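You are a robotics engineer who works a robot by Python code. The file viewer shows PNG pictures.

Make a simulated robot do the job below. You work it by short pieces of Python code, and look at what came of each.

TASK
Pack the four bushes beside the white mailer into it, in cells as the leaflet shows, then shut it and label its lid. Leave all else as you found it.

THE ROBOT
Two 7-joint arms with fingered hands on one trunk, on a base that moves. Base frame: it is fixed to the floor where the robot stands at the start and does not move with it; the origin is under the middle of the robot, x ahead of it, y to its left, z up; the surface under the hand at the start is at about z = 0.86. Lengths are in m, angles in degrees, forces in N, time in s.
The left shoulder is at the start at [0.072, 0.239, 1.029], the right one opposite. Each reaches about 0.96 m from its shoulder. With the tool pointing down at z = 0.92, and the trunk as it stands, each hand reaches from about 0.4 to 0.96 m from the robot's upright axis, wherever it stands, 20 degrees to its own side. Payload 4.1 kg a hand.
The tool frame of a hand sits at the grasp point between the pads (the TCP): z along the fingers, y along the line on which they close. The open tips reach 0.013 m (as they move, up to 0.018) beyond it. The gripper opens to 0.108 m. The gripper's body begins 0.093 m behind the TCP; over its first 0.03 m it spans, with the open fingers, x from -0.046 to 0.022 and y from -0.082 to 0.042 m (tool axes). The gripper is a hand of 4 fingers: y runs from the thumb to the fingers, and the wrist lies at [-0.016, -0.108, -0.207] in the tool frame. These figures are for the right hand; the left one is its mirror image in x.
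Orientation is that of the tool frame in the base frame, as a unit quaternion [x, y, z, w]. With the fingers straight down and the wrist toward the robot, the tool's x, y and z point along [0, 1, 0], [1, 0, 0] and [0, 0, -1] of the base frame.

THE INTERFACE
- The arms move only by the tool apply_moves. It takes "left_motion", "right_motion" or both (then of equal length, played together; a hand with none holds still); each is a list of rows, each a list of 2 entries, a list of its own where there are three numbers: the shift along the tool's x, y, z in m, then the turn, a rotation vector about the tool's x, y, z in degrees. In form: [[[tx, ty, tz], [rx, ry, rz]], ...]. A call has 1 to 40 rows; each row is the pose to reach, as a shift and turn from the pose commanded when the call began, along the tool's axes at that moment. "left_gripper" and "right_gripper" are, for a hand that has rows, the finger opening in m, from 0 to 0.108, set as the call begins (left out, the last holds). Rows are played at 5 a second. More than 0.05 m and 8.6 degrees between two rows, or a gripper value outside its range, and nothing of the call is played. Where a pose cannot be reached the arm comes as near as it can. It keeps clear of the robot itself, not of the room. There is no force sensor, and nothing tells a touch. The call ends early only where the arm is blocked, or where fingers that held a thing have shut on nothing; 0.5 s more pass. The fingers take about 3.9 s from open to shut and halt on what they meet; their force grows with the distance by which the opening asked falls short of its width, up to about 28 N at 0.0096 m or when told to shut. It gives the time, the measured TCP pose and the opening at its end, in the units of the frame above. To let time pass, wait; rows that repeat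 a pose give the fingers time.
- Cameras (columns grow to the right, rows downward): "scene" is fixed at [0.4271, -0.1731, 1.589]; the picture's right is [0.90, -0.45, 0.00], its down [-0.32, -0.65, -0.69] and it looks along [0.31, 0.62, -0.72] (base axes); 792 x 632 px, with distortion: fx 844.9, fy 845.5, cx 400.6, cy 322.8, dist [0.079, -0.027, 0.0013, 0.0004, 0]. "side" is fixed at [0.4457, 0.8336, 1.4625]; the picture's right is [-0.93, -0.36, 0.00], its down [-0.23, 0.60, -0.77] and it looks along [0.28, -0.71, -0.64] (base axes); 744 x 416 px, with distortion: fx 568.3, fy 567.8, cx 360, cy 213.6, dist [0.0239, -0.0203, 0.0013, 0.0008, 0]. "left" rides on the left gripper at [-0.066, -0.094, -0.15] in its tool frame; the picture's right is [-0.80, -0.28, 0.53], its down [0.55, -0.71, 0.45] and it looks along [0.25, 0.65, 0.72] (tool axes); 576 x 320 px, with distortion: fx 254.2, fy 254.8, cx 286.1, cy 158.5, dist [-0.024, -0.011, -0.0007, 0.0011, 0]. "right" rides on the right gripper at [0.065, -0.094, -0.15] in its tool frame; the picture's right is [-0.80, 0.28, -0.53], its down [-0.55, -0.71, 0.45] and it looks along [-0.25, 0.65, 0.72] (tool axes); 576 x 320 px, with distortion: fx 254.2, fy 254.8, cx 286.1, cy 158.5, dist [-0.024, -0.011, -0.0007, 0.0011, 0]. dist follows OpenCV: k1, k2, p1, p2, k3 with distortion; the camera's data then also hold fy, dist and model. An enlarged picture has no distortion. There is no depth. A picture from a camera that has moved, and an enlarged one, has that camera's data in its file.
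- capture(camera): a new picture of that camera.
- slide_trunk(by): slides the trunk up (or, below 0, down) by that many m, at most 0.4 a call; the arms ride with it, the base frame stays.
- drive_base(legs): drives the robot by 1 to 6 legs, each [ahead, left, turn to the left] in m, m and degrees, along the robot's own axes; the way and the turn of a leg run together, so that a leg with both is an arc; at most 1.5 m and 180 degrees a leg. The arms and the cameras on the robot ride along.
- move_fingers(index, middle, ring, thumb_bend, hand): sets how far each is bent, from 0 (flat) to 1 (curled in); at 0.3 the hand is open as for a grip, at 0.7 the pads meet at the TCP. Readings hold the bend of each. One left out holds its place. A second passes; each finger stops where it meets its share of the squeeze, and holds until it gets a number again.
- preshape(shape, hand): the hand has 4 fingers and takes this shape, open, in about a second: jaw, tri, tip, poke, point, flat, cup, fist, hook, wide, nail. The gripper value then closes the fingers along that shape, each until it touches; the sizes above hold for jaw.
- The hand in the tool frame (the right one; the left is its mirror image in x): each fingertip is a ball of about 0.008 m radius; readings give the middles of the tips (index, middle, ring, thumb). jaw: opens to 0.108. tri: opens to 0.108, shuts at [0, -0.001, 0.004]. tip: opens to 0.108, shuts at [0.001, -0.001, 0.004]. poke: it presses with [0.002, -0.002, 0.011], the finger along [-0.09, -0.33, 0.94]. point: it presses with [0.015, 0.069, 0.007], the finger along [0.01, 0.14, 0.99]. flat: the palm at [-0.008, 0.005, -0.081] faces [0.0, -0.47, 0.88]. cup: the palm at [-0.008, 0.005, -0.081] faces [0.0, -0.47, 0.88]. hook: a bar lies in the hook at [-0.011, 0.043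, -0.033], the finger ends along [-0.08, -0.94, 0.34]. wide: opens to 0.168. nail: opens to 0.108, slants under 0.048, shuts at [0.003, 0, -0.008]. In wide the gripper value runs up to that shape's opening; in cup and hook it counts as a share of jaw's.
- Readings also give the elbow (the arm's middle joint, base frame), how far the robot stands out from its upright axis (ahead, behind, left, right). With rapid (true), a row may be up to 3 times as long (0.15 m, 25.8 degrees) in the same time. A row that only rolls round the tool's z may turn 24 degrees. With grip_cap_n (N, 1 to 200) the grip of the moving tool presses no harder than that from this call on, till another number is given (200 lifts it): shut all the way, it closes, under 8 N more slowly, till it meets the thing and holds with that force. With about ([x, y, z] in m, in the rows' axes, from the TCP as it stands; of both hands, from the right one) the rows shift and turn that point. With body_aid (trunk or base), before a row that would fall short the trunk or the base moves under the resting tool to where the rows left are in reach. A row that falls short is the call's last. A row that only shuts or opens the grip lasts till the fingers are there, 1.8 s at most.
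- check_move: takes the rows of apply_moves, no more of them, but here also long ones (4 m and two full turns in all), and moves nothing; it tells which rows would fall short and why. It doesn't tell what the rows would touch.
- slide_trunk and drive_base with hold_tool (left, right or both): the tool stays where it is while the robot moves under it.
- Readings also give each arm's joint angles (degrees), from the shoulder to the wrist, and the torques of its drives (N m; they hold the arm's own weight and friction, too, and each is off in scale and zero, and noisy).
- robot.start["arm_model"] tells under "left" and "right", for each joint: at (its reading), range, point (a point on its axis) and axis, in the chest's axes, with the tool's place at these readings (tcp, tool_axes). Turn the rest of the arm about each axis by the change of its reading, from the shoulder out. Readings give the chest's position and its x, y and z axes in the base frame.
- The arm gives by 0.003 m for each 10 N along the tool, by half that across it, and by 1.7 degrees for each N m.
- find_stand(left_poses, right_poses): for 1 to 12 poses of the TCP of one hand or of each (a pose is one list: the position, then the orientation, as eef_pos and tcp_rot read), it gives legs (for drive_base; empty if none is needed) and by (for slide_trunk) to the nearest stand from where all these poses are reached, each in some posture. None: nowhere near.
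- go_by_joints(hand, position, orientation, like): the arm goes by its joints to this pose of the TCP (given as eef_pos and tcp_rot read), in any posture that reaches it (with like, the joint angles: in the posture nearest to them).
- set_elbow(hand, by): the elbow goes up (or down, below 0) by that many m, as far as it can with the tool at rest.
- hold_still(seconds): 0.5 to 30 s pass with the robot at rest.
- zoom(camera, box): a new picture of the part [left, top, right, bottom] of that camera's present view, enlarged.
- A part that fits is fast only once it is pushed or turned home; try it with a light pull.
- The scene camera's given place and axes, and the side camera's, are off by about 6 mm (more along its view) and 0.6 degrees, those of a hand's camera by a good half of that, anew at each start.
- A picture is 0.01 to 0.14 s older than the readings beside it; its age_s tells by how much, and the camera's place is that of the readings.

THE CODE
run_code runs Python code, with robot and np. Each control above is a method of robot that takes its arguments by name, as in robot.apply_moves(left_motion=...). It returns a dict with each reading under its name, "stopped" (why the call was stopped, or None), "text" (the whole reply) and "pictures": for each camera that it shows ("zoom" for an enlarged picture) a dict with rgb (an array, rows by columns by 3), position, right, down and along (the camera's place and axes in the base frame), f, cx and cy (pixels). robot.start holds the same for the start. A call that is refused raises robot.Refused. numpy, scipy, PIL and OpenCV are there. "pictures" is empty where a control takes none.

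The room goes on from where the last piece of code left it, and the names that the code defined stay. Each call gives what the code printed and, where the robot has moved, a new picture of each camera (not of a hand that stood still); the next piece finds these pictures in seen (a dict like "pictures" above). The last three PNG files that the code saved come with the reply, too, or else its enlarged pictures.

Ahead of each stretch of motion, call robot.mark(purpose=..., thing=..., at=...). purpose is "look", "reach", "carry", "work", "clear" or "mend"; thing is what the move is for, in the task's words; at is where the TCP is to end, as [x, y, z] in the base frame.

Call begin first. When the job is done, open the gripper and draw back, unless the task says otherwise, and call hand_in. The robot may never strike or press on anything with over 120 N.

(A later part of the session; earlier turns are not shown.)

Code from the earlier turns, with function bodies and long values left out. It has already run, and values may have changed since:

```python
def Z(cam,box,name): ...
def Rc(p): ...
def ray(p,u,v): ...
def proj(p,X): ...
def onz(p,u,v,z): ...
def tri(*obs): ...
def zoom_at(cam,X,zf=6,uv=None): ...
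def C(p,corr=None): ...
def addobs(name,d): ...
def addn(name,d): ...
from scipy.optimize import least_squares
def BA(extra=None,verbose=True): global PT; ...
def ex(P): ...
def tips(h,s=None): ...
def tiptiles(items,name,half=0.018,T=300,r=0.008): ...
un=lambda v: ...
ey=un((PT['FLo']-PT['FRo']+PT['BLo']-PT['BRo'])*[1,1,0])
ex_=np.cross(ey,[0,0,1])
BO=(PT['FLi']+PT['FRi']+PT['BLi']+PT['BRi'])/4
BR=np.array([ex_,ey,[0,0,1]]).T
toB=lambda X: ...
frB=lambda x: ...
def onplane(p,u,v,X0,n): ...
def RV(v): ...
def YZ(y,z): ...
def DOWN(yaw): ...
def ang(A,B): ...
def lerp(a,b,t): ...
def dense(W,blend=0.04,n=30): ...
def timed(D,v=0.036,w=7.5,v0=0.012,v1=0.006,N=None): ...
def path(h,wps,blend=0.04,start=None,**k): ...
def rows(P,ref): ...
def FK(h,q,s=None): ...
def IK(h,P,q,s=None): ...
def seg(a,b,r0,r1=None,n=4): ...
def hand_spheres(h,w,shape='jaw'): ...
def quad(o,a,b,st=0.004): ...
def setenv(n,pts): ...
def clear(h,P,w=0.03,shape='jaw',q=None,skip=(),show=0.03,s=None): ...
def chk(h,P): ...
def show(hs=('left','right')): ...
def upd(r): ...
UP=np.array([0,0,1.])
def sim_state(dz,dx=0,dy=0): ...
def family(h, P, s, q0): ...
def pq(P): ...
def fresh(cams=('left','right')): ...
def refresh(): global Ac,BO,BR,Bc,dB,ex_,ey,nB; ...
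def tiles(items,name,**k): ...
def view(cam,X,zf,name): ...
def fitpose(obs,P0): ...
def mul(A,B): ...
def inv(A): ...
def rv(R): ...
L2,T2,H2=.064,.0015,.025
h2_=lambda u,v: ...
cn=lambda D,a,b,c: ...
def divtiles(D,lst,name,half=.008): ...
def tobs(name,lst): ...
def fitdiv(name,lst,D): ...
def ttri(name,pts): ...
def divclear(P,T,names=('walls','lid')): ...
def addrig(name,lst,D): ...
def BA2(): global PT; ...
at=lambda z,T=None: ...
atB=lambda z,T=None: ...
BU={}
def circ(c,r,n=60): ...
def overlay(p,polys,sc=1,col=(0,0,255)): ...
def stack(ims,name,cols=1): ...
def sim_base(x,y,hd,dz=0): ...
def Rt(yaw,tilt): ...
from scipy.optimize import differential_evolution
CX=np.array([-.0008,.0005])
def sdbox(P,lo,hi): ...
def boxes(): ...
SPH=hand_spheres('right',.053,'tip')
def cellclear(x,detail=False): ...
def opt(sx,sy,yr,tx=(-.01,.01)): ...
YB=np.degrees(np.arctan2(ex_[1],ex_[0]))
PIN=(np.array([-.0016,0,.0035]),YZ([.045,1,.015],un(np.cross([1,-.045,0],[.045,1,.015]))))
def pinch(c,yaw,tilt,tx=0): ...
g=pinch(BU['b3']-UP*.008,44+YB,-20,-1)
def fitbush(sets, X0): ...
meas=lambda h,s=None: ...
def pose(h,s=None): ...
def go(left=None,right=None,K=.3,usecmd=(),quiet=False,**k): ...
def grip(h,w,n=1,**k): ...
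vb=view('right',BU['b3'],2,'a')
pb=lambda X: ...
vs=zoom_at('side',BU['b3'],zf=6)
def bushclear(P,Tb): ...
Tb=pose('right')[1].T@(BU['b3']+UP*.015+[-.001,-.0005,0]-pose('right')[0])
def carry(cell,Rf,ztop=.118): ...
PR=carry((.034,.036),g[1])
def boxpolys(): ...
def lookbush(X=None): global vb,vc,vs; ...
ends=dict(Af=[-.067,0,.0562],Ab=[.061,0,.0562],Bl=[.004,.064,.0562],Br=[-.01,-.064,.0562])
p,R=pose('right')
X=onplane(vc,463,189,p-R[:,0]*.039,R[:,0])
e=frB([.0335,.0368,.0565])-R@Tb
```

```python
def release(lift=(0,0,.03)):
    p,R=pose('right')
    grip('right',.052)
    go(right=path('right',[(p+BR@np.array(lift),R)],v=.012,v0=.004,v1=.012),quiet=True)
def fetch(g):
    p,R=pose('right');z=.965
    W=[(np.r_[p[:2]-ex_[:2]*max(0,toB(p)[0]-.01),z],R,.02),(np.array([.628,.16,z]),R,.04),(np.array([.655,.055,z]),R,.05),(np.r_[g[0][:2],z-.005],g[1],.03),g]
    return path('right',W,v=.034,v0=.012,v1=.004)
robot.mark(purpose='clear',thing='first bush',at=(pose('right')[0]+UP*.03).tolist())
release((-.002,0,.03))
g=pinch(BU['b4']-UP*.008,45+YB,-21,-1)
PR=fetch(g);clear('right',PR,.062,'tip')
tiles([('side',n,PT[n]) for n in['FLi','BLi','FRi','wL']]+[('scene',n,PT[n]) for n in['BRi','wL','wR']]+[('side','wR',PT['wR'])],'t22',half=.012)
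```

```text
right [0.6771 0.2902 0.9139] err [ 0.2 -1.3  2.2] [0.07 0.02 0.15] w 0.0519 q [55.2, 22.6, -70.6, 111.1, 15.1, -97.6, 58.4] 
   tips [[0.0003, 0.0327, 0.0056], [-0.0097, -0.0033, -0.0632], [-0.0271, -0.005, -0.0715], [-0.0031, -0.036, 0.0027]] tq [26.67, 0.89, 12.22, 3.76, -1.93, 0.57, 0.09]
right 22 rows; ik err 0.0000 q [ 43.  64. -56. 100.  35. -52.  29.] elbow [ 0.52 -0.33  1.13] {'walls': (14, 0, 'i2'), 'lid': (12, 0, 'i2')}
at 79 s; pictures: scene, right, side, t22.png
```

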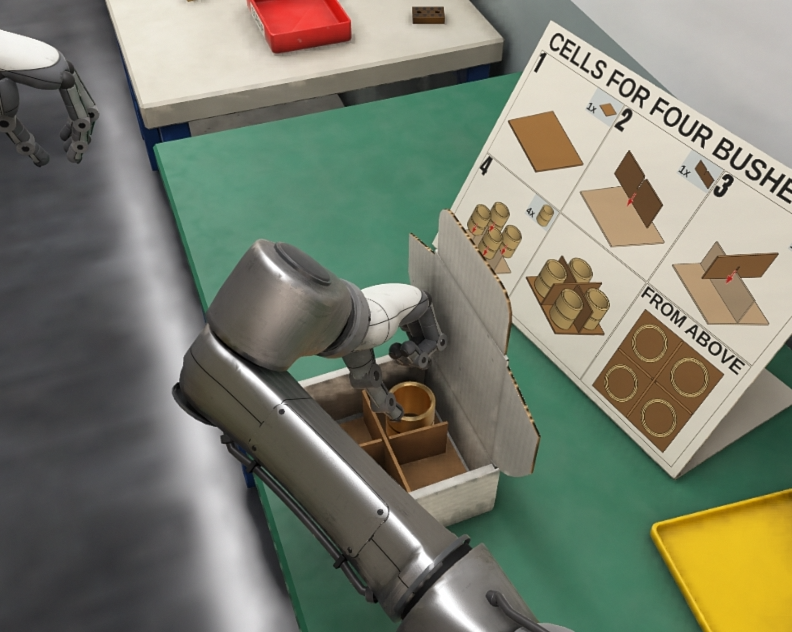

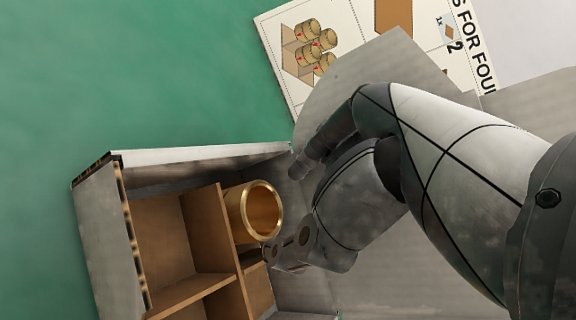

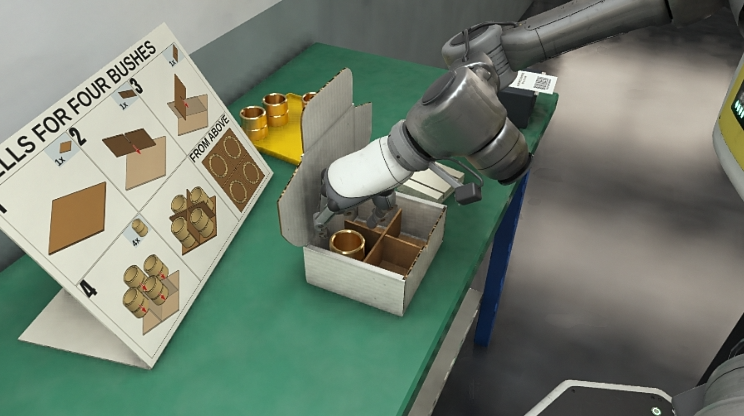

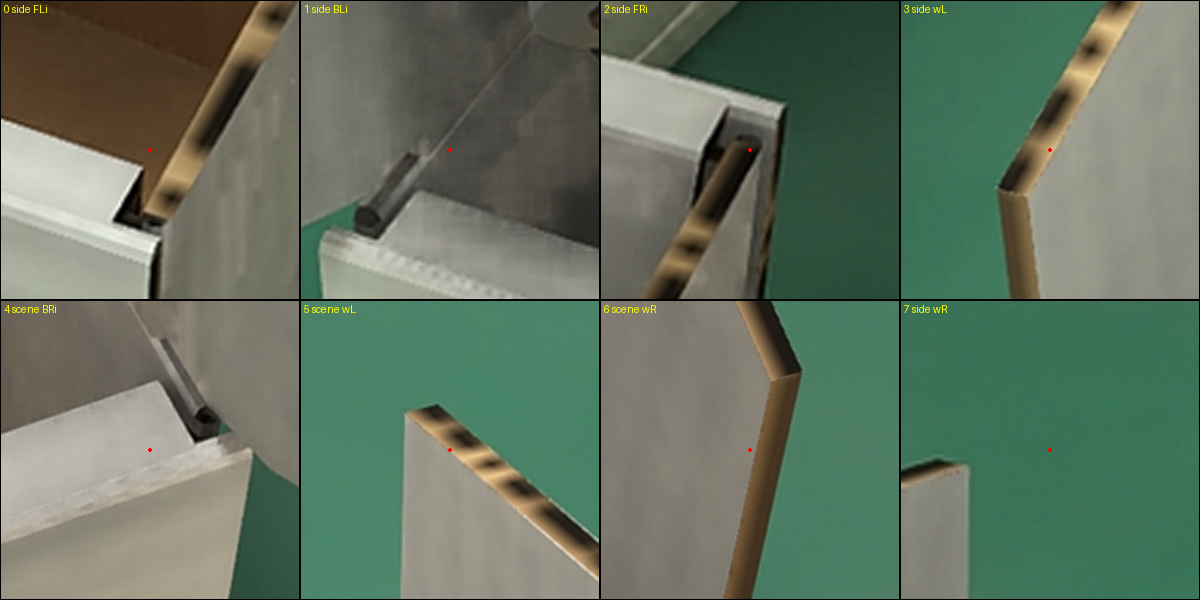

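```python
LOC={n:toB(PT[n]) for n in['FLi','FRi','BLi','BRi','FLo','FRo','BLo','BRo','FLw','FRw','wL','wR','lL','lR','FLb','FRb']}
def setbox():
    setenv('walls',[frB(quad([-.07,y,0],[.14,0,0],[0,0,.071],.003)) for y in(-.083,-.075,.075,.083)]+[frB(quad([x,-.08,0],[0,.16,0],[0,0,.07],.003)) for x in(-.073,-.07,.07)])
    setenv('lid',[frB(quad([.071,-.071,.07],[0,.142,0],[0,0,.207])),frB(quad([.071,-.131,.11],[0,.262,0],[0,0,.085])),frB(quad([.071,-.105,.08],[0,.21,0],[0,0,.127]))])
def fitbox(name,lst):
    global BO,BR,ex_,ey,YB
    rs=[(LOC[k],)+ray(C(p),u,v) for k,p,u,v in tobs(name,lst)]
    s=least_squares(lambda k:np.concatenate([np.cross([k[0],k[1],.86]+RV([0,0,k[2]])@x-o,d) for x,o,d in rs]),[BO[0],BO[1],YB],x_scale=[.001,.001,.3])
    BO=np.array([s.x[0],s.x[1],.86]);YB=s.x[2];BR=RV([0,0,YB]);ex_,ey=BR[:,0],BR[:,1];setbox()
    print('box',BO,YB,np.round(np.linalg.norm(s.fun.reshape(-1,3),axis=1)*1000,1))
fitbox('t22',[('FLi',(142,166)),('BLi',(416,193)),('FRi',(703,149)),('wL',(1027,195)),('BRi',(159,382)),('wL',(405,413)),('wR',(771,381)),('wR',(969,467))])
g=pinch(BU['b4']-UP*.008+[.001,-.0005,0],46+YB,-21,-1)
PR=fetch(g);clear('right',PR,.062,'tip')
robot.mark(purpose='reach',thing='second bush',at=g[0].tolist())
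go(right=PR,rg=.061)
def lookgrasp(n):
    global vb
    print(np.round((tips('right')[[0,3]]-BU[n])@DOWN(45+YB)*1000,1))
    fresh(['right']);vb=zoom_at('right',None,zf=2,uv=(270,215));p,R=pose('right');m=meas('right')
    dR=R@m[1].T;vb['position']=p+R@[.0646,-.0942,-.1505]
    vs=zoom_at('scene',frB([0,0,.05]),zf=3.2);globals()['vs']=vs
    stack([overlay(vb,pb(BU[n]),1.37),overlay(vs,boxpolys())],'a',2)
lookgrasp('b4')
```

```text
box [0.6411 0.2591 0.86  ] -4.1146376086139025 [0.1 0.2 0.3 0.2 0.1 0.1 0.1 0.2]
right 22 rows; ik err 0.0000 q [ 43.  65. -56. 100.  37. -49.  26.] elbow [ 0.52 -0.33  1.13] {'walls': (17, 0, 'i2'), 'lid': (12, 0, 'i2')}
right [ 0.8981 -0.0743  0.9065] err [-0.  -0.1 -0.2] [ 0.16 -0.08 -0.46] w 0.0608 q [40.1, 63.0, -50.9, 100.4, 35.8, -51.9, 24.0] 
   tips [[-0.0002, 0.038, 0.0052], [-0.0105, -0.0036, -0.0512], [-0.0267, -0.0081, -0.06], [-0.0039, -0.038, 0.0032]] tq [26.08, 8.67, 14.43, 2.44, -1.68, 0.64, 0.05]
[[ -0.9  38.5   8.4]
 [ -2.5 -37.6   8.8]]
at 84 s; pictures: scene, right, side, a.png
```

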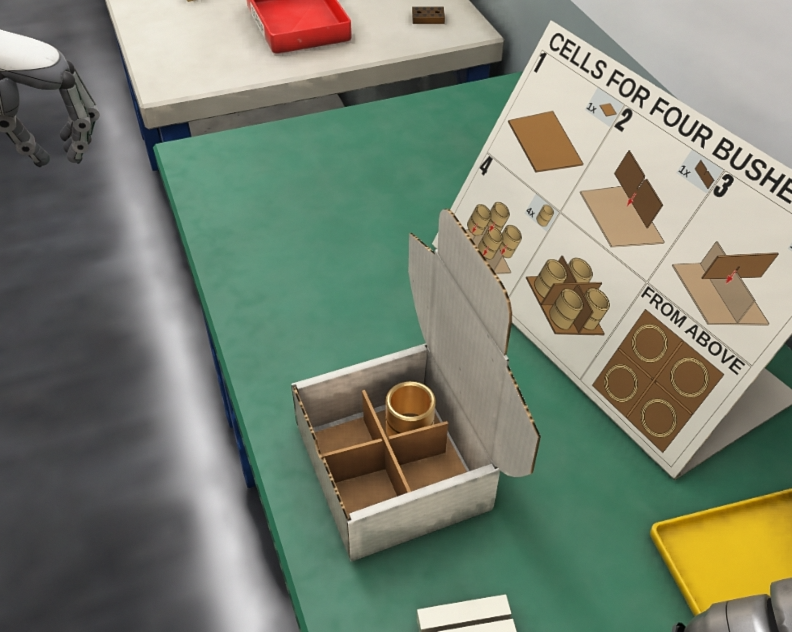

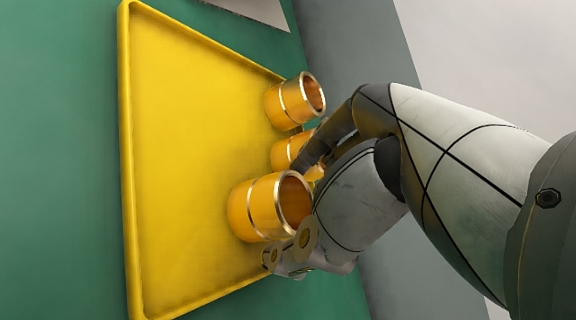

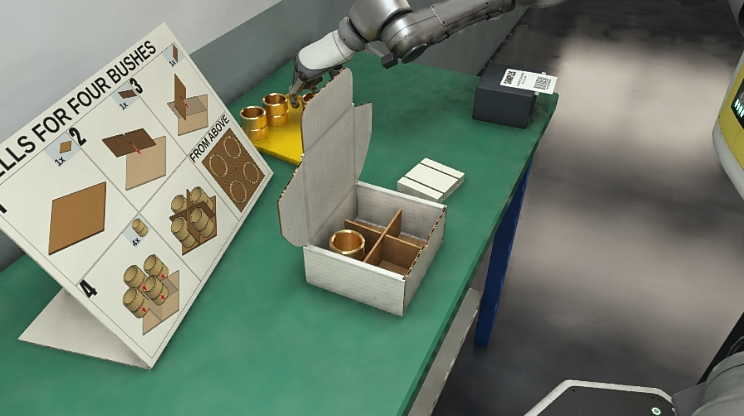

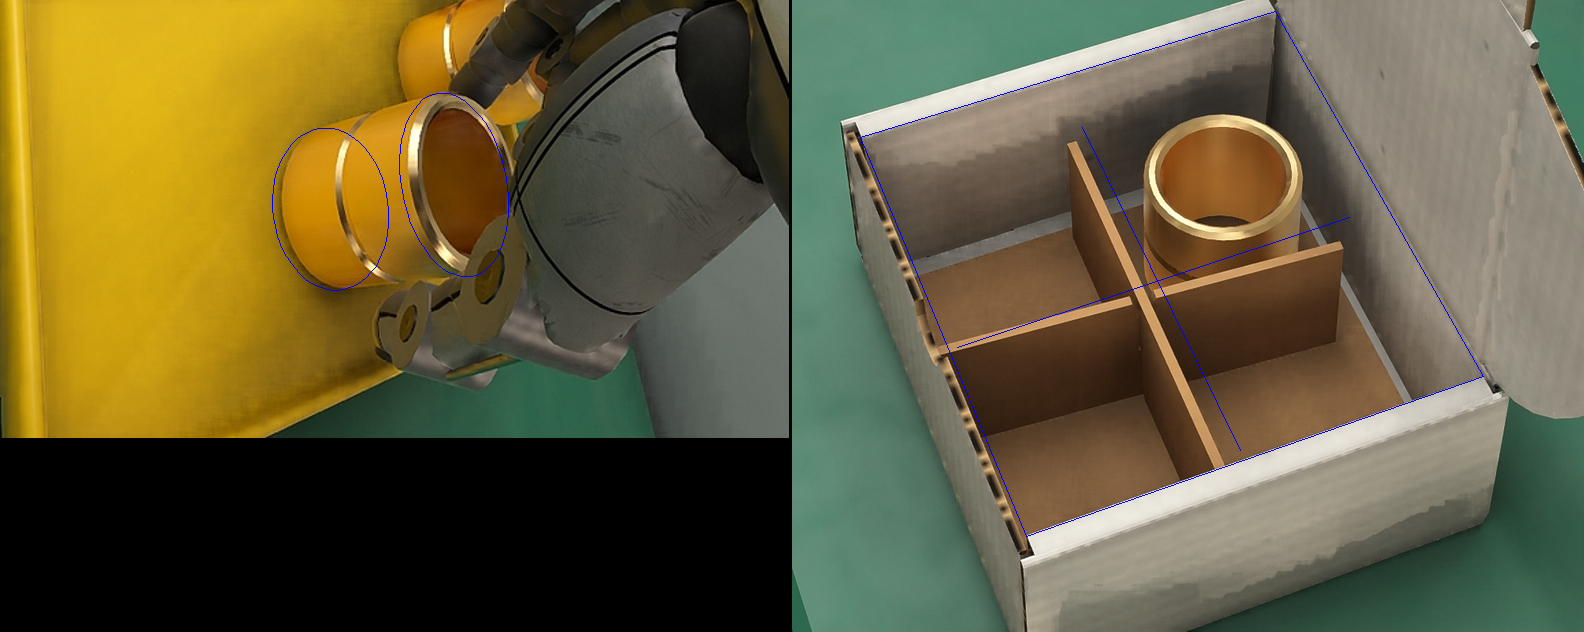

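```python
def setcross(p,Ab,Am,Bl,Bm,off=792):
    global CR
    a,am,b,bm=[toB(onz(C(p),u-off,v,.9162))[:2] for u,v in(Ab,Am,Bl,Bm)]
    da,db=un(a-am),un(b-bm);CR=dict(A=(a-da*L2,da),B=(b-db*L2,db))
    print({n:(np.round(c*1000,1),np.round(np.degrees(np.arctan2(d[1],d[0])),1)) for n,(c,d) in CR.items()})
setcross(vs,(1341,245),(960,348),(1073,144),(1217,461))
def cellclear(x,detail=False):
    yaw,ty,tx,X,Y,dep=x;sp,lab=SPH;p,R=pinch([X,Y,.0565-dep],yaw,ty,tx);P=p+sp[:,:3]@R.T
    rad=sp[:,3]+np.array([.002 if l in('i0','i1') else .001 if l in('t1',) else 0 for l in lab])
    d={n:sdbox(P,*b)-rad for n,b in boxes().items() if n not in 'AB'}
    for n,(c,u) in CR.items():
        Q=np.c_[(P[:,:2]-c)@np.array([u,[-u[1],u[0]]]).T,P[:,2]];d[n]=sdbox(Q,[-L2,-T2,0],[L2,T2,.0562])-rad
    o={n:v.min() for n,v in d.items()}
    if detail:return {n:(round(float(v)*1000,1),lab[d[n].argmin()]) for n,v in o.items() if v<.008}
    v=np.array(list(o.values()));return np.log(np.exp(-v/.0007).sum())*.0007
def opt(sx,sy,ty=(-25,10),yr=(25,65),dep=.008):
    r=differential_evolution(cellclear,[yr,ty,(-1.01,-1),sorted([sx*.025,sx*.044]),sorted([sy*.025,sy*.049]),(dep,dep+1e-5)],seed=1,maxiter=60,popsize=10,tol=1e-4,polish=False)
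    print((sx,sy),np.round(r.x*[1,1,1,1000,1000,1000],1),cellclear(r.x,True));return r.x
x=opt(1,-1,(-21.01,-21))
grip('right',0.0,grip_cap_n=15)
Tb=PIN[0]+pose('right')[1].T@(UP*.0085)+[0,-.001,0]
Rf=pinch([0,0,0],x[0]+YB,-21,-1)[1]
PR=carry((x[3]-.001,x[4]),Rf);clear('right',PR,.045,'tip');print(bushclear(PR,Tb));chk('right',PR)
```

```text
{'A': (array([-7.5, -3.7]), np.float64(-3.7)), 'B': (array([-7.2, -4.4]), np.float64(88.9))}
(1, -1) [ 65.  -21.   -1.   40.9 -25.    8. ] {'back': (6.7, 'palm'), 'A': (4.7, 'i1')}
right [ 0.8984 -0.0742  0.9067] err [0.3 0.  0.1] [ 0.08 -0.16 -0.42] w 0.0427 q [40.0, 63.0, -50.8, 100.4, 35.7, -51.8, 24.1] 
   tips [[0.0009, 0.0289, 0.0035], [-0.0096, -0.004, -0.057], [-0.0263, -0.0076, -0.0661], [-0.0026, -0.031, 0.0033]] tq [23.7, 9.07, 14.66, 2.65, -1.5, 0.62, 0.03]
right 24 rows; ik err 0.0076 q [ 51.  35. -60. 126.  24. -88.  35.] elbow [ 0.58 -0.16  1.05] {'lid': (8, 23, 'palm')}
{'walls': 5.3, 'lid': 6.2, 'leaflet': 163.2}
every row is in reach
right fingertips at the last pose, as now bent (base frame): [[0.691, 0.257, 0.969], [0.664, 0.233, 1.029], [0.673, 0.223, 1.043], [0.664, 0.205, 0.969]]
at 86 s; pictures: scene, right, side
```

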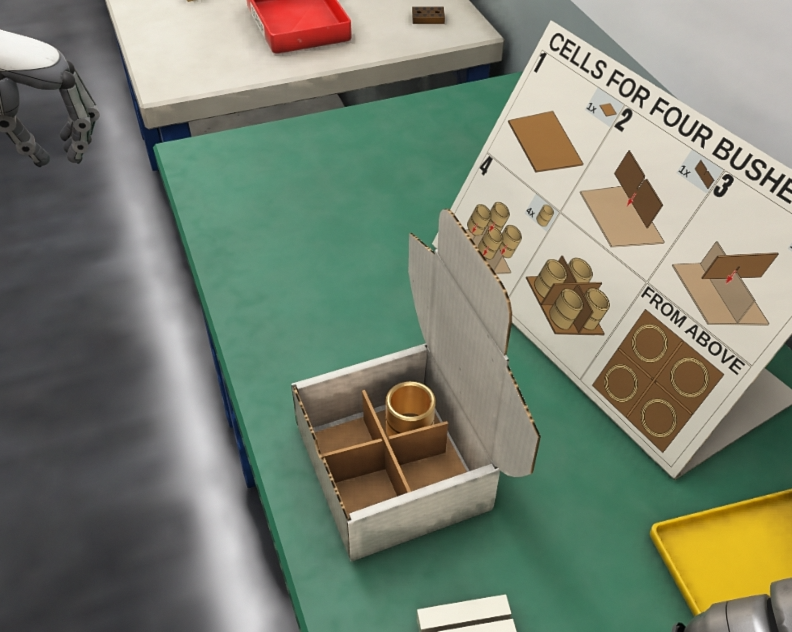

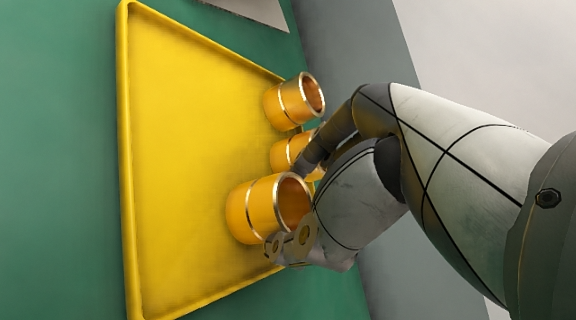

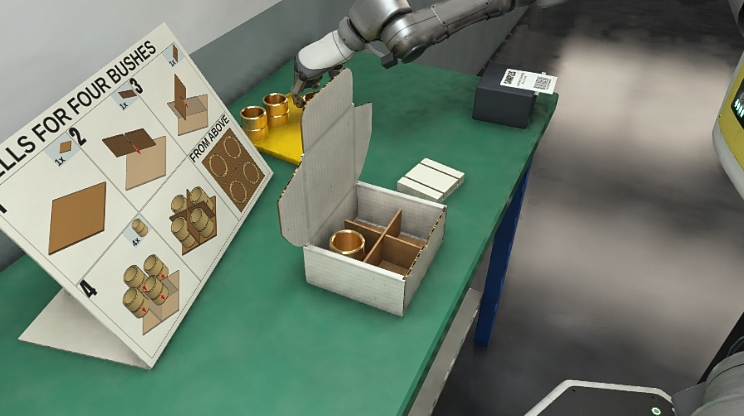

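```python
_cc=cellclear
def cellclear(x,detail=False):
    c=np.array(x[3:5]);b=min([abs((c-k)@[-u[1],u[0]])-.0265 for k,u in CR.values()]+[.045-abs(c[0]),.0503-abs(c[1])])
    if detail:return dict(_cc(x,True),bush=round(float(b)*1000,1))
    return _cc(x)+3*max(0,.004-b)
x=opt(1,-1,(-21.01,-21))
Rf=pinch([0,0,0],x[0]+YB,-21,-1)[1]
PR=carry((x[3]-.001,x[4]),Rf);clear('right',PR,.045,'tip');print(bushclear(PR,Tb))
assert 30<x[0]<50 and x[4]<-.036
robot.mark(purpose='carry',thing='second bush',at=(frB([x[3],x[4],.0565])-Rf@Tb).tolist())
go(right=PR);lookbush()
```

```text
(1, -1) [ 36.7 -21.   -1.   33.8 -44.6   8. ] {'back': (1.2, 'i2'), 'right': (1.3, 't2'), 'A': (1.1, 'i1'), 'B': (1.1, 't2'), 'bush': 5.7}
right 24 rows; ik err 0.0000 q [  65.   35.  -76.  125.   28. -104.   72.] elbow [ 0.61 -0.13  1.13] {'lid': (6, 23, 'i2')}
{'walls': 5.4, 'lid': 13.3, 'leaflet': 163.4}
right [0.6692 0.215  0.9721] err [-0.7 -0.1 -0.1] [0.03 0.15 0.09] w 0.0422 q [62.1, 34.3, -72.6, 126.2, 25.3, -106.4, 69.3] 
   tips [[0.0012, 0.0265, 0.0039], [-0.0096, -0.0025, -0.063], [-0.0273, -0.0052, -0.0713], [-0.0029, -0.0322, 0.0035]] tq [27.69, 3.46, 14.29, 3.4, -2.6, -0.12, 0.04]
bush [ 32.5888 -44.6586 117.9566] tips [[ 53.7046 -26.8347 109.3446]
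 [  7.7363 -63.5614 108.4918]]
at 91 s; pictures: scene, right, side, a.png
```

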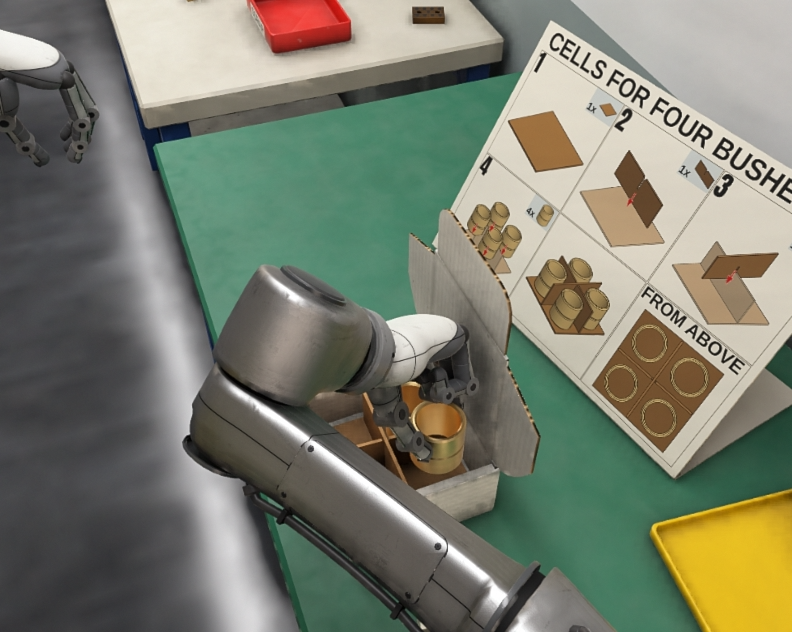

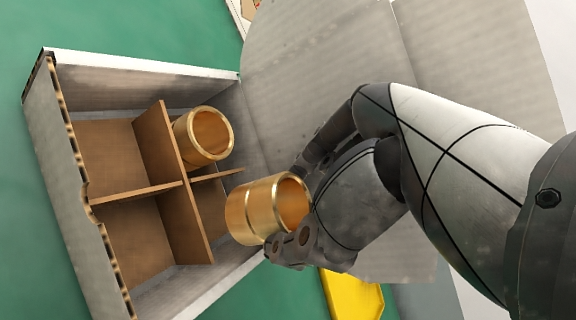

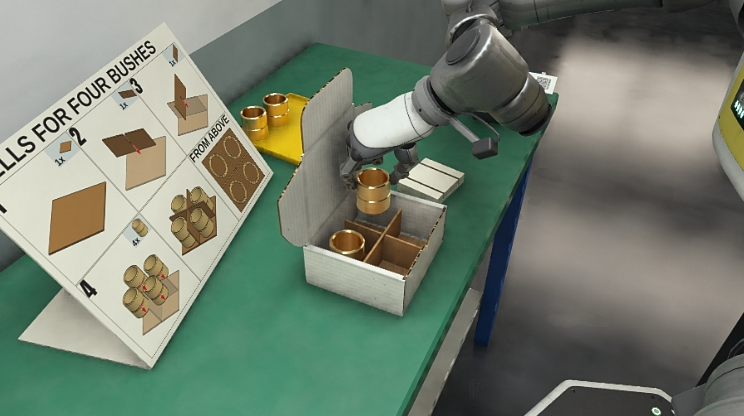

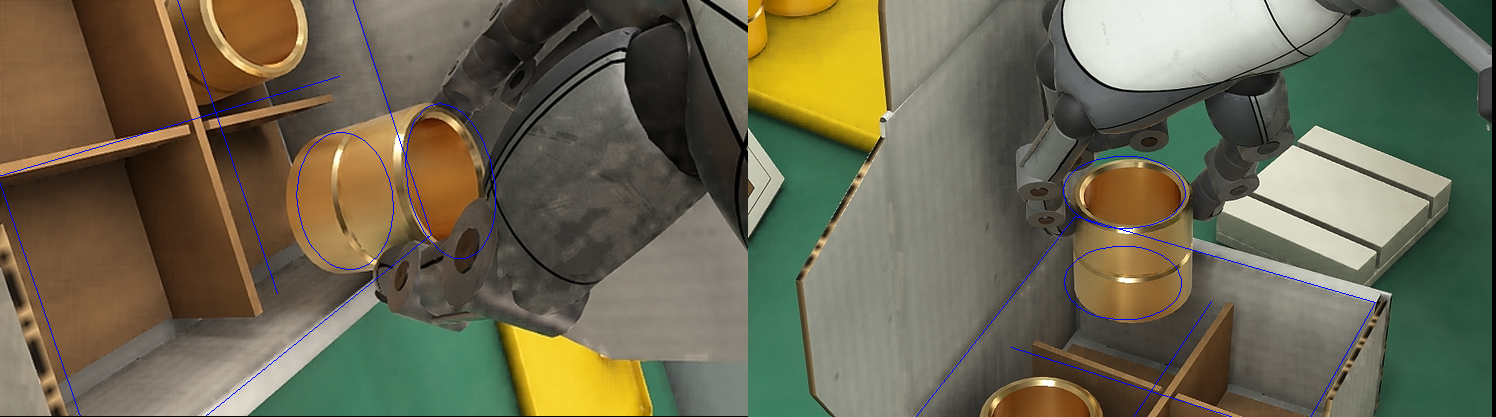

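```python
def lower(X,Y,ztop=.0565):
    p,R=pose('right');e=frB([X,Y,ztop])-R@Tb
    return go(right=path('right',[(e+UP*.045,R),(e,R)],v=.012,v0=.006,v1=.003,blend=.01))
r=lower(.0345,-.0432,.057);lookbush()
```

```text
right [0.6725 0.2163 0.9112] err [ 0.8 -0.1 -0. ] [0.17 0.15 0.08] w 0.0422 q [57.9, 33.5, -77.8, 121.5, 18.5, -100.5, 70.3] 
   tips [[0.0012, 0.0265, 0.0039], [-0.0096, -0.0025, -0.063], [-0.0273, -0.0052, -0.0713], [-0.0029, -0.0322, 0.0035]] tq [27.05, 2.85, 14.05, 3.93, -2.64, -0.22, 0.03]
bush [ 34.7391 -43.2126  56.9842] tips [[ 55.8406 -25.3728  48.3698]
 [  9.8864 -62.1173  47.5239]]
at 94 s; pictures: scene, right, side, a.png
```

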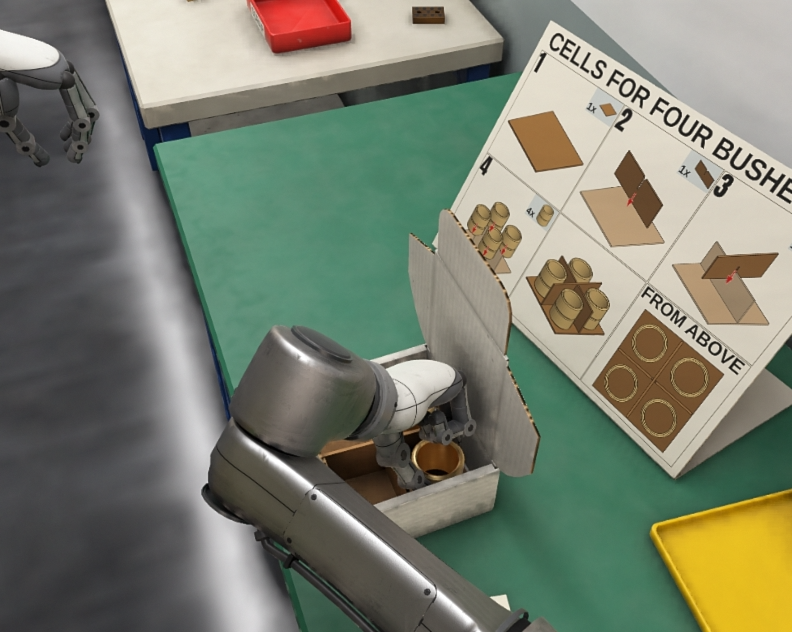

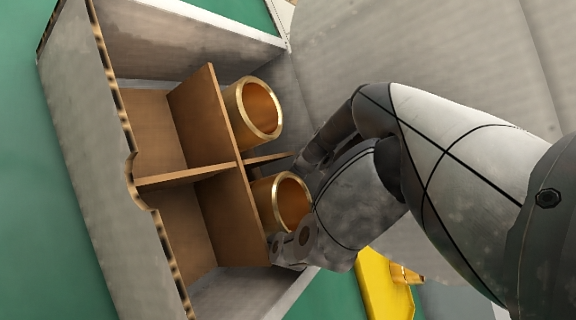

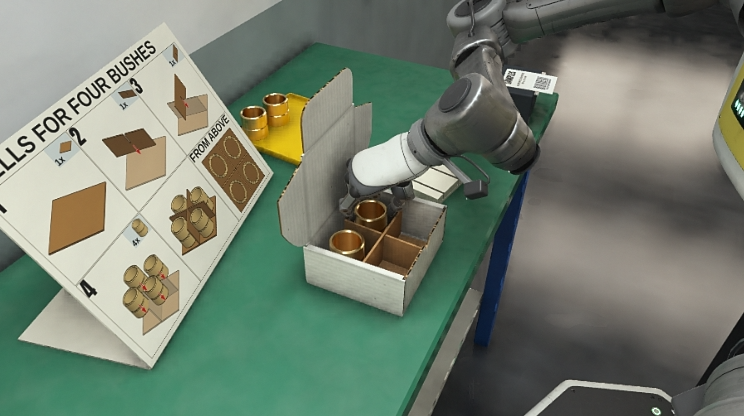

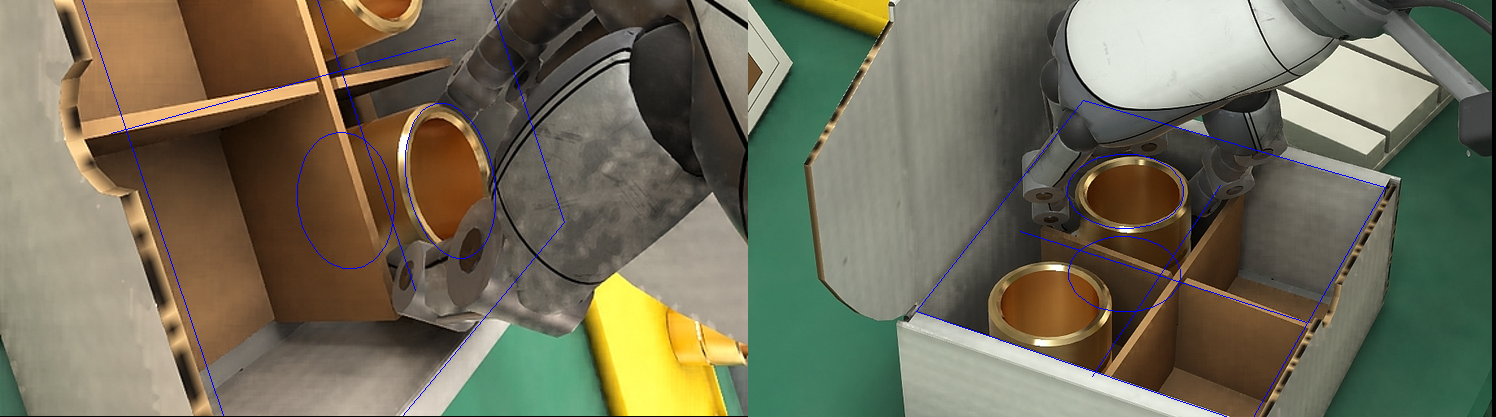

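```python
robot.mark(purpose='clear',thing='second bush',at=(pose('right')[0]+UP*.03).tolist())
release((-.001,.001,.033))
xr=opt(-1,-1,(-15,15),(40,62),dep=.007);xl=opt(-1,1,(-15,15),(40,62),dep=.007)
g=pinch(BU['b2']-UP*.007+[.0005,0,0],33,xr[1],-1)
PR=fetch(g);clear('right',PR,.062,'tip');chk('right',PR)
```

```text
right [0.6718 0.2156 0.912 ] err [-0.2 -0.8  0.8] [-0.03  0.06  0.04] w 0.0517 q [57.9, 33.6, -77.8, 121.4, 18.5, -100.4, 70.3] 
   tips [[0.0012, 0.0324, 0.0049], [-0.0096, -0.0025, -0.063], [-0.0273, -0.0052, -0.0713], [-0.0029, -0.0347, 0.0026]] tq [24.89, 2.71, 12.04, 3.47, -1.71, -0.63, -0.07]
(-1, -1) [ 46.9   8.8  -1.  -38.4 -36.9   7. ] {'front': (-1.7, 't1'), 'right': (-1.7, 't1'), 'A': (-1.7, 'i2'), 'B': (-1.4, 'i2'), 'bush': 4.0}
(-1, 1) [ 49.6  10.7  -1.  -36.9  39.3   7. ] {'front': (1.6, 't2'), 'left': (1.0, 'i1'), 'A': (1.4, 't2'), 'B': (1.4, 'i2'), 'bush': 4.0}
right 21 rows; ik err 0.0000 q [ 60.  57. -63.  70.  86. -41.   9.] elbow [ 0.58 -0.26  1.17] {'walls': (14, 0, 't2'), 'lid': (9, 0, 'i2')}
every row is in reach
right fingertips at the last pose, as now bent (base frame): [[0.995, -0.024, 0.906], [0.971, -0.061, 0.963], [0.979, -0.078, 0.969], [0.937, -0.062, 0.905]]
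at 97 s; pictures: scene, right, side
```

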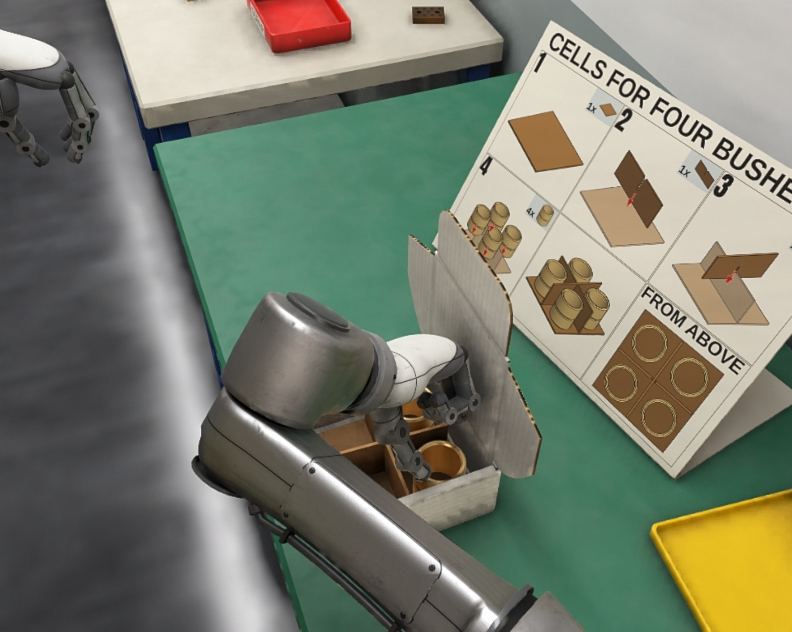

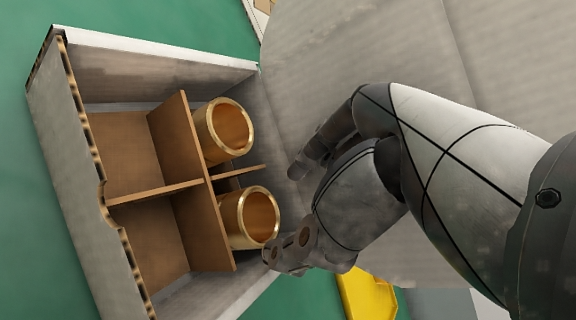

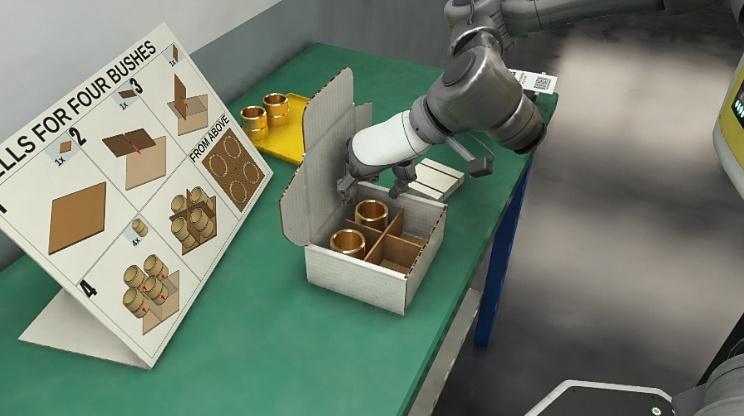

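```python
g=pinch(BU['b2']-UP*.007+[.0005,0,0],33,7,-1);PR=fetch(g)
robot.mark(purpose='reach',thing='third bush',at=g[0].tolist())
go(right=PR,rg=.061)
def boxtiles(name):tiles([('side',n,frB(LOC[n])) for n in['FLi','BLi','FRi','BRi']]+[('scene',n,frB(LOC[n])) for n in['FLi','BLi','FRi','BRi']],name,half=.012)
boxtiles('t23');lookgrasp('b2')
```

```text
right [ 0.9664 -0.0429  0.9104] err [-1.  -1.4  1.7] [-0.32  0.2   0.01] w 0.0632 q [56.4, 57.2, -57.3, 73.1, 78.3, -44.8, 11.7] 
   tips [[-0.0002, 0.038, 0.0048], [-0.0106, -0.0044, -0.051], [-0.0271, -0.0072, -0.0601], [-0.004, -0.0388, 0.0029]] tq [31.01, 8.94, 13.58, 1.77, -1.22, 1.08, 0.02]
[[ -6.   37.5   6.7]
 [  4.3 -38.7   7.1]]
at 102 s; pictures: scene, right, side, t23.png, a.png
```

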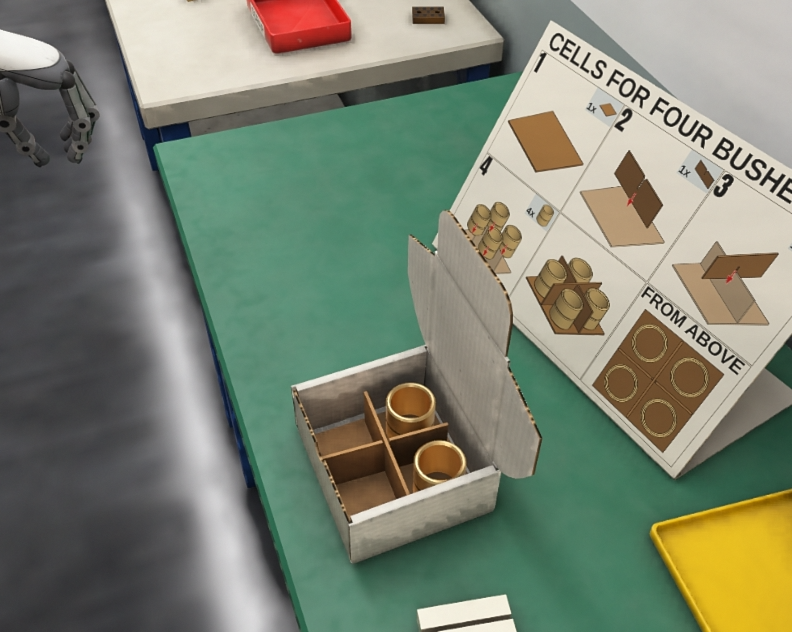

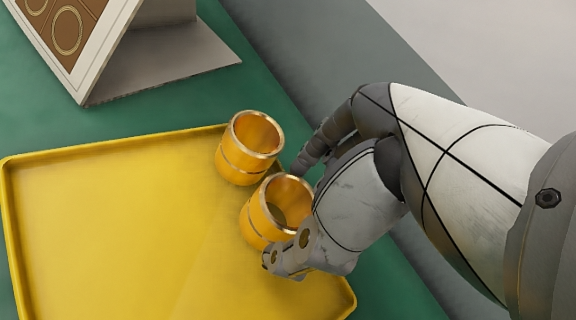

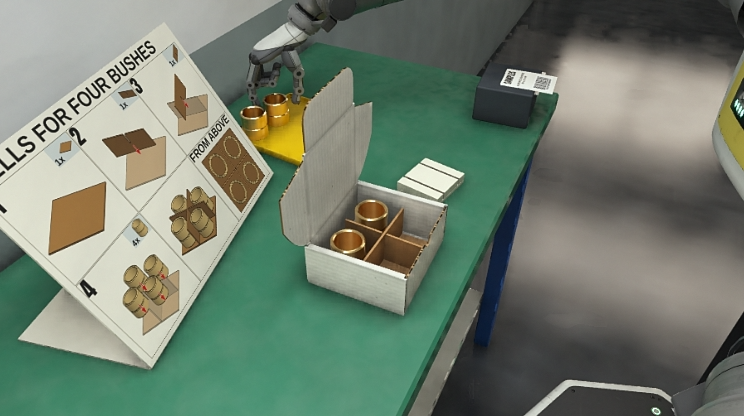

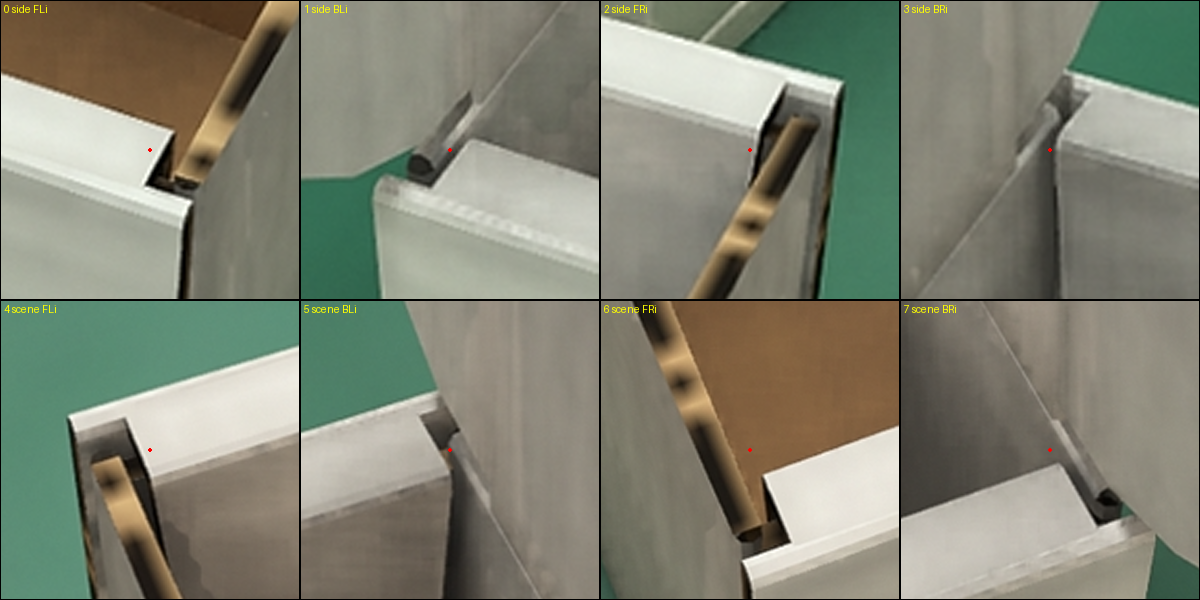

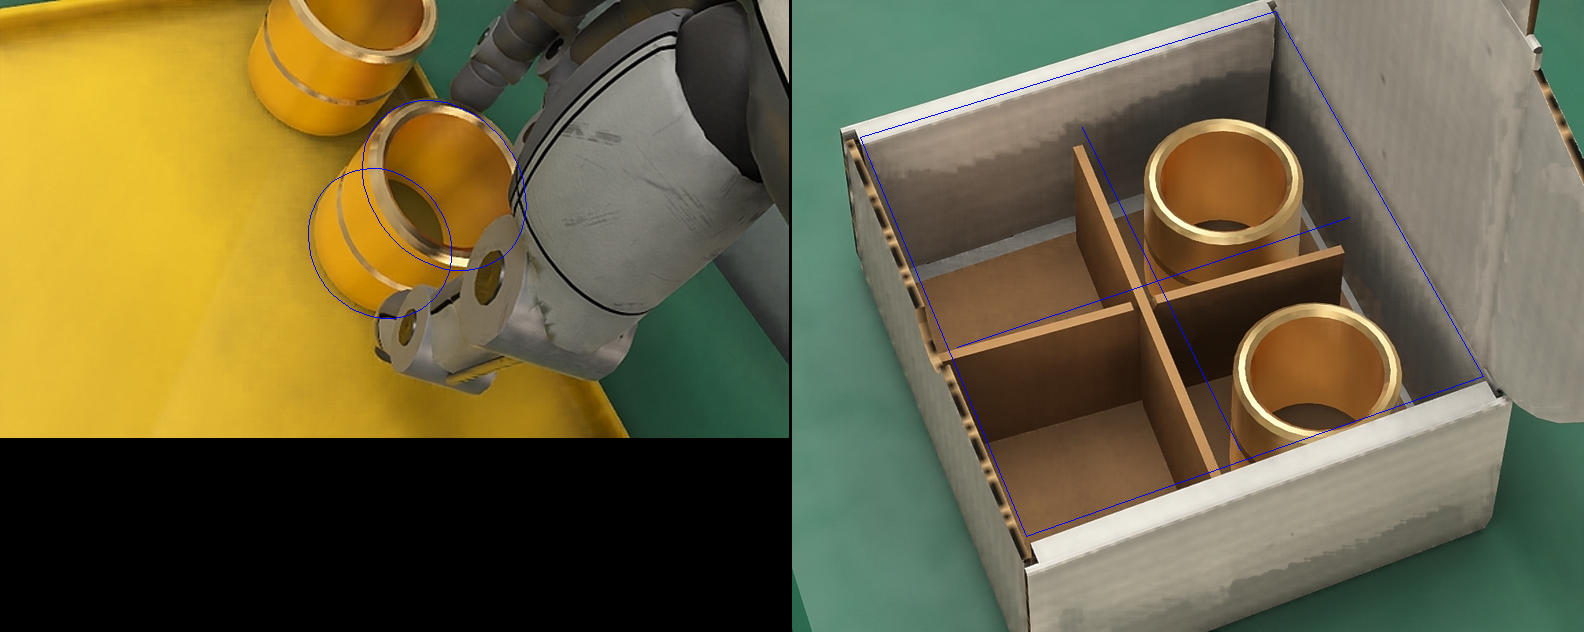

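```python
fitbox('t23',[('FLi',(174,131)),('BLi',(470,140)),('FRi',(759,127)),('BRi',(1060,139)),('FLi',(150,478)),('BLi',(448,469)),('FRi',(764,476)),('BRi',(1060,464))])
setcross(vs,(1342,250),(960,356),(1079,147),(1211,467))
x=opt(-1,-1,(7,7.01),(40,62),dep=.007)
grip('right',0.0,grip_cap_n=15)
Tb=PIN[0]+pose('right')[1].T@(UP*.007)+[0,-.002,0]
Rf=pinch([0,0,0],x[0]+YB,7,-1)[1]
def carryF(cell,Rf,ztop=.116):
    p,R=pose('right');e=frB([cell[0],cell[1],ztop])-Rf@Tb;z=.995
    return path('right',[(np.r_[p[:2]+[-.01,0],z-.03],R,.03),(np.array([.65,.06,z]),Rf,.06),(np.r_[e[:2],z],Rf,.02),(e,Rf)],v=.026,v0=.005,v1=.004)
PR=carryF(x[3:5]+.001,Rf);clear('right',PR,.045,'tip');print(bushclear(PR,Tb))
c=robot.check_move(right_motion=rows(PR,pose('right')))['text'];print(c);assert c.startswith('every')
robot.mark(purpose='carry',thing='third bush',at=(frB([x[3],x[4],.0565])-Rf@Tb).tolist())
go(right=PR);lookbush()
```

```text
box [0.6405 0.257  0.86  ] -3.69971348324992 [0.  0.1 0.2 0.2 0.1 0.1 0.1 0.2]
{'A': (array([-7.7, -3.8]), np.float64(-3.7)), 'B': (array([-7.5, -3.9]), np.float64(86.8))}
(-1, -1) [ 49.2   7.   -1.  -39.9 -37.    7. ] {'front': (-2.6, 't1'), 'right': (-2.3, 't1'), 'A': (-2.4, 'i2'), 'B': (0.7, 'i2'), 'bush': 4.0}
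right [ 0.9664 -0.0424  0.9101] err [-0.7 -0.5  0.9] [-0.23  0.14  0.  ] w 0.0428 q [56.4, 57.1, -57.3, 73.2, 78.1, -44.8, 11.9] 
   tips [[0.001, 0.0279, 0.0038], [-0.0094, -0.0041, -0.0555], [-0.0267, -0.0064, -0.0653], [-0.0031, -0.0317, 0.0038]] tq [31.36, 8.74, 13.43, 2.1, -1.22, 1.01, 0.07]
right 26 rows; ik err 0.0000 q [ 54.  45. -65. 137.  35. -79.  71.] elbow [ 0.58 -0.21  1.1 ] {'lid': (22, 18, 'palm')}
{'walls': 6.3, 'lid': 43.2, 'leaflet': 123.6}
every row is in reach
right fingertips at the last pose, as now bent (base frame): [[0.62, 0.246, 0.968], [0.607, 0.211, 1.027], [0.617, 0.194, 1.034], [0.578, 0.202, 0.968]]
right [0.6014 0.2265 0.973 ] err [1.4 0.8 0.3] [ 0.04  0.09 -0.05] w 0.0418 q [54.7, 46.4, -65.8, 137.3, 35.4, -78.1, 72.4] 
   tips [[-0.0008, 0.0284, 0.0047], [-0.0089, -0.0025, -0.0627], [-0.0271, -0.0039, -0.0713], [-0.0031, -0.0317, 0.0038]] tq [24.76, 3.71, 14.54, 3.54, -2.43, 0.79, 0.05]
bush [-38.4922 -35.7507 116.0831] tips [[-18.1863 -13.0678 108.7969]
 [-57.9171 -58.2187 107.8132]]
at 109 s; pictures: scene, right, side, a.png
```

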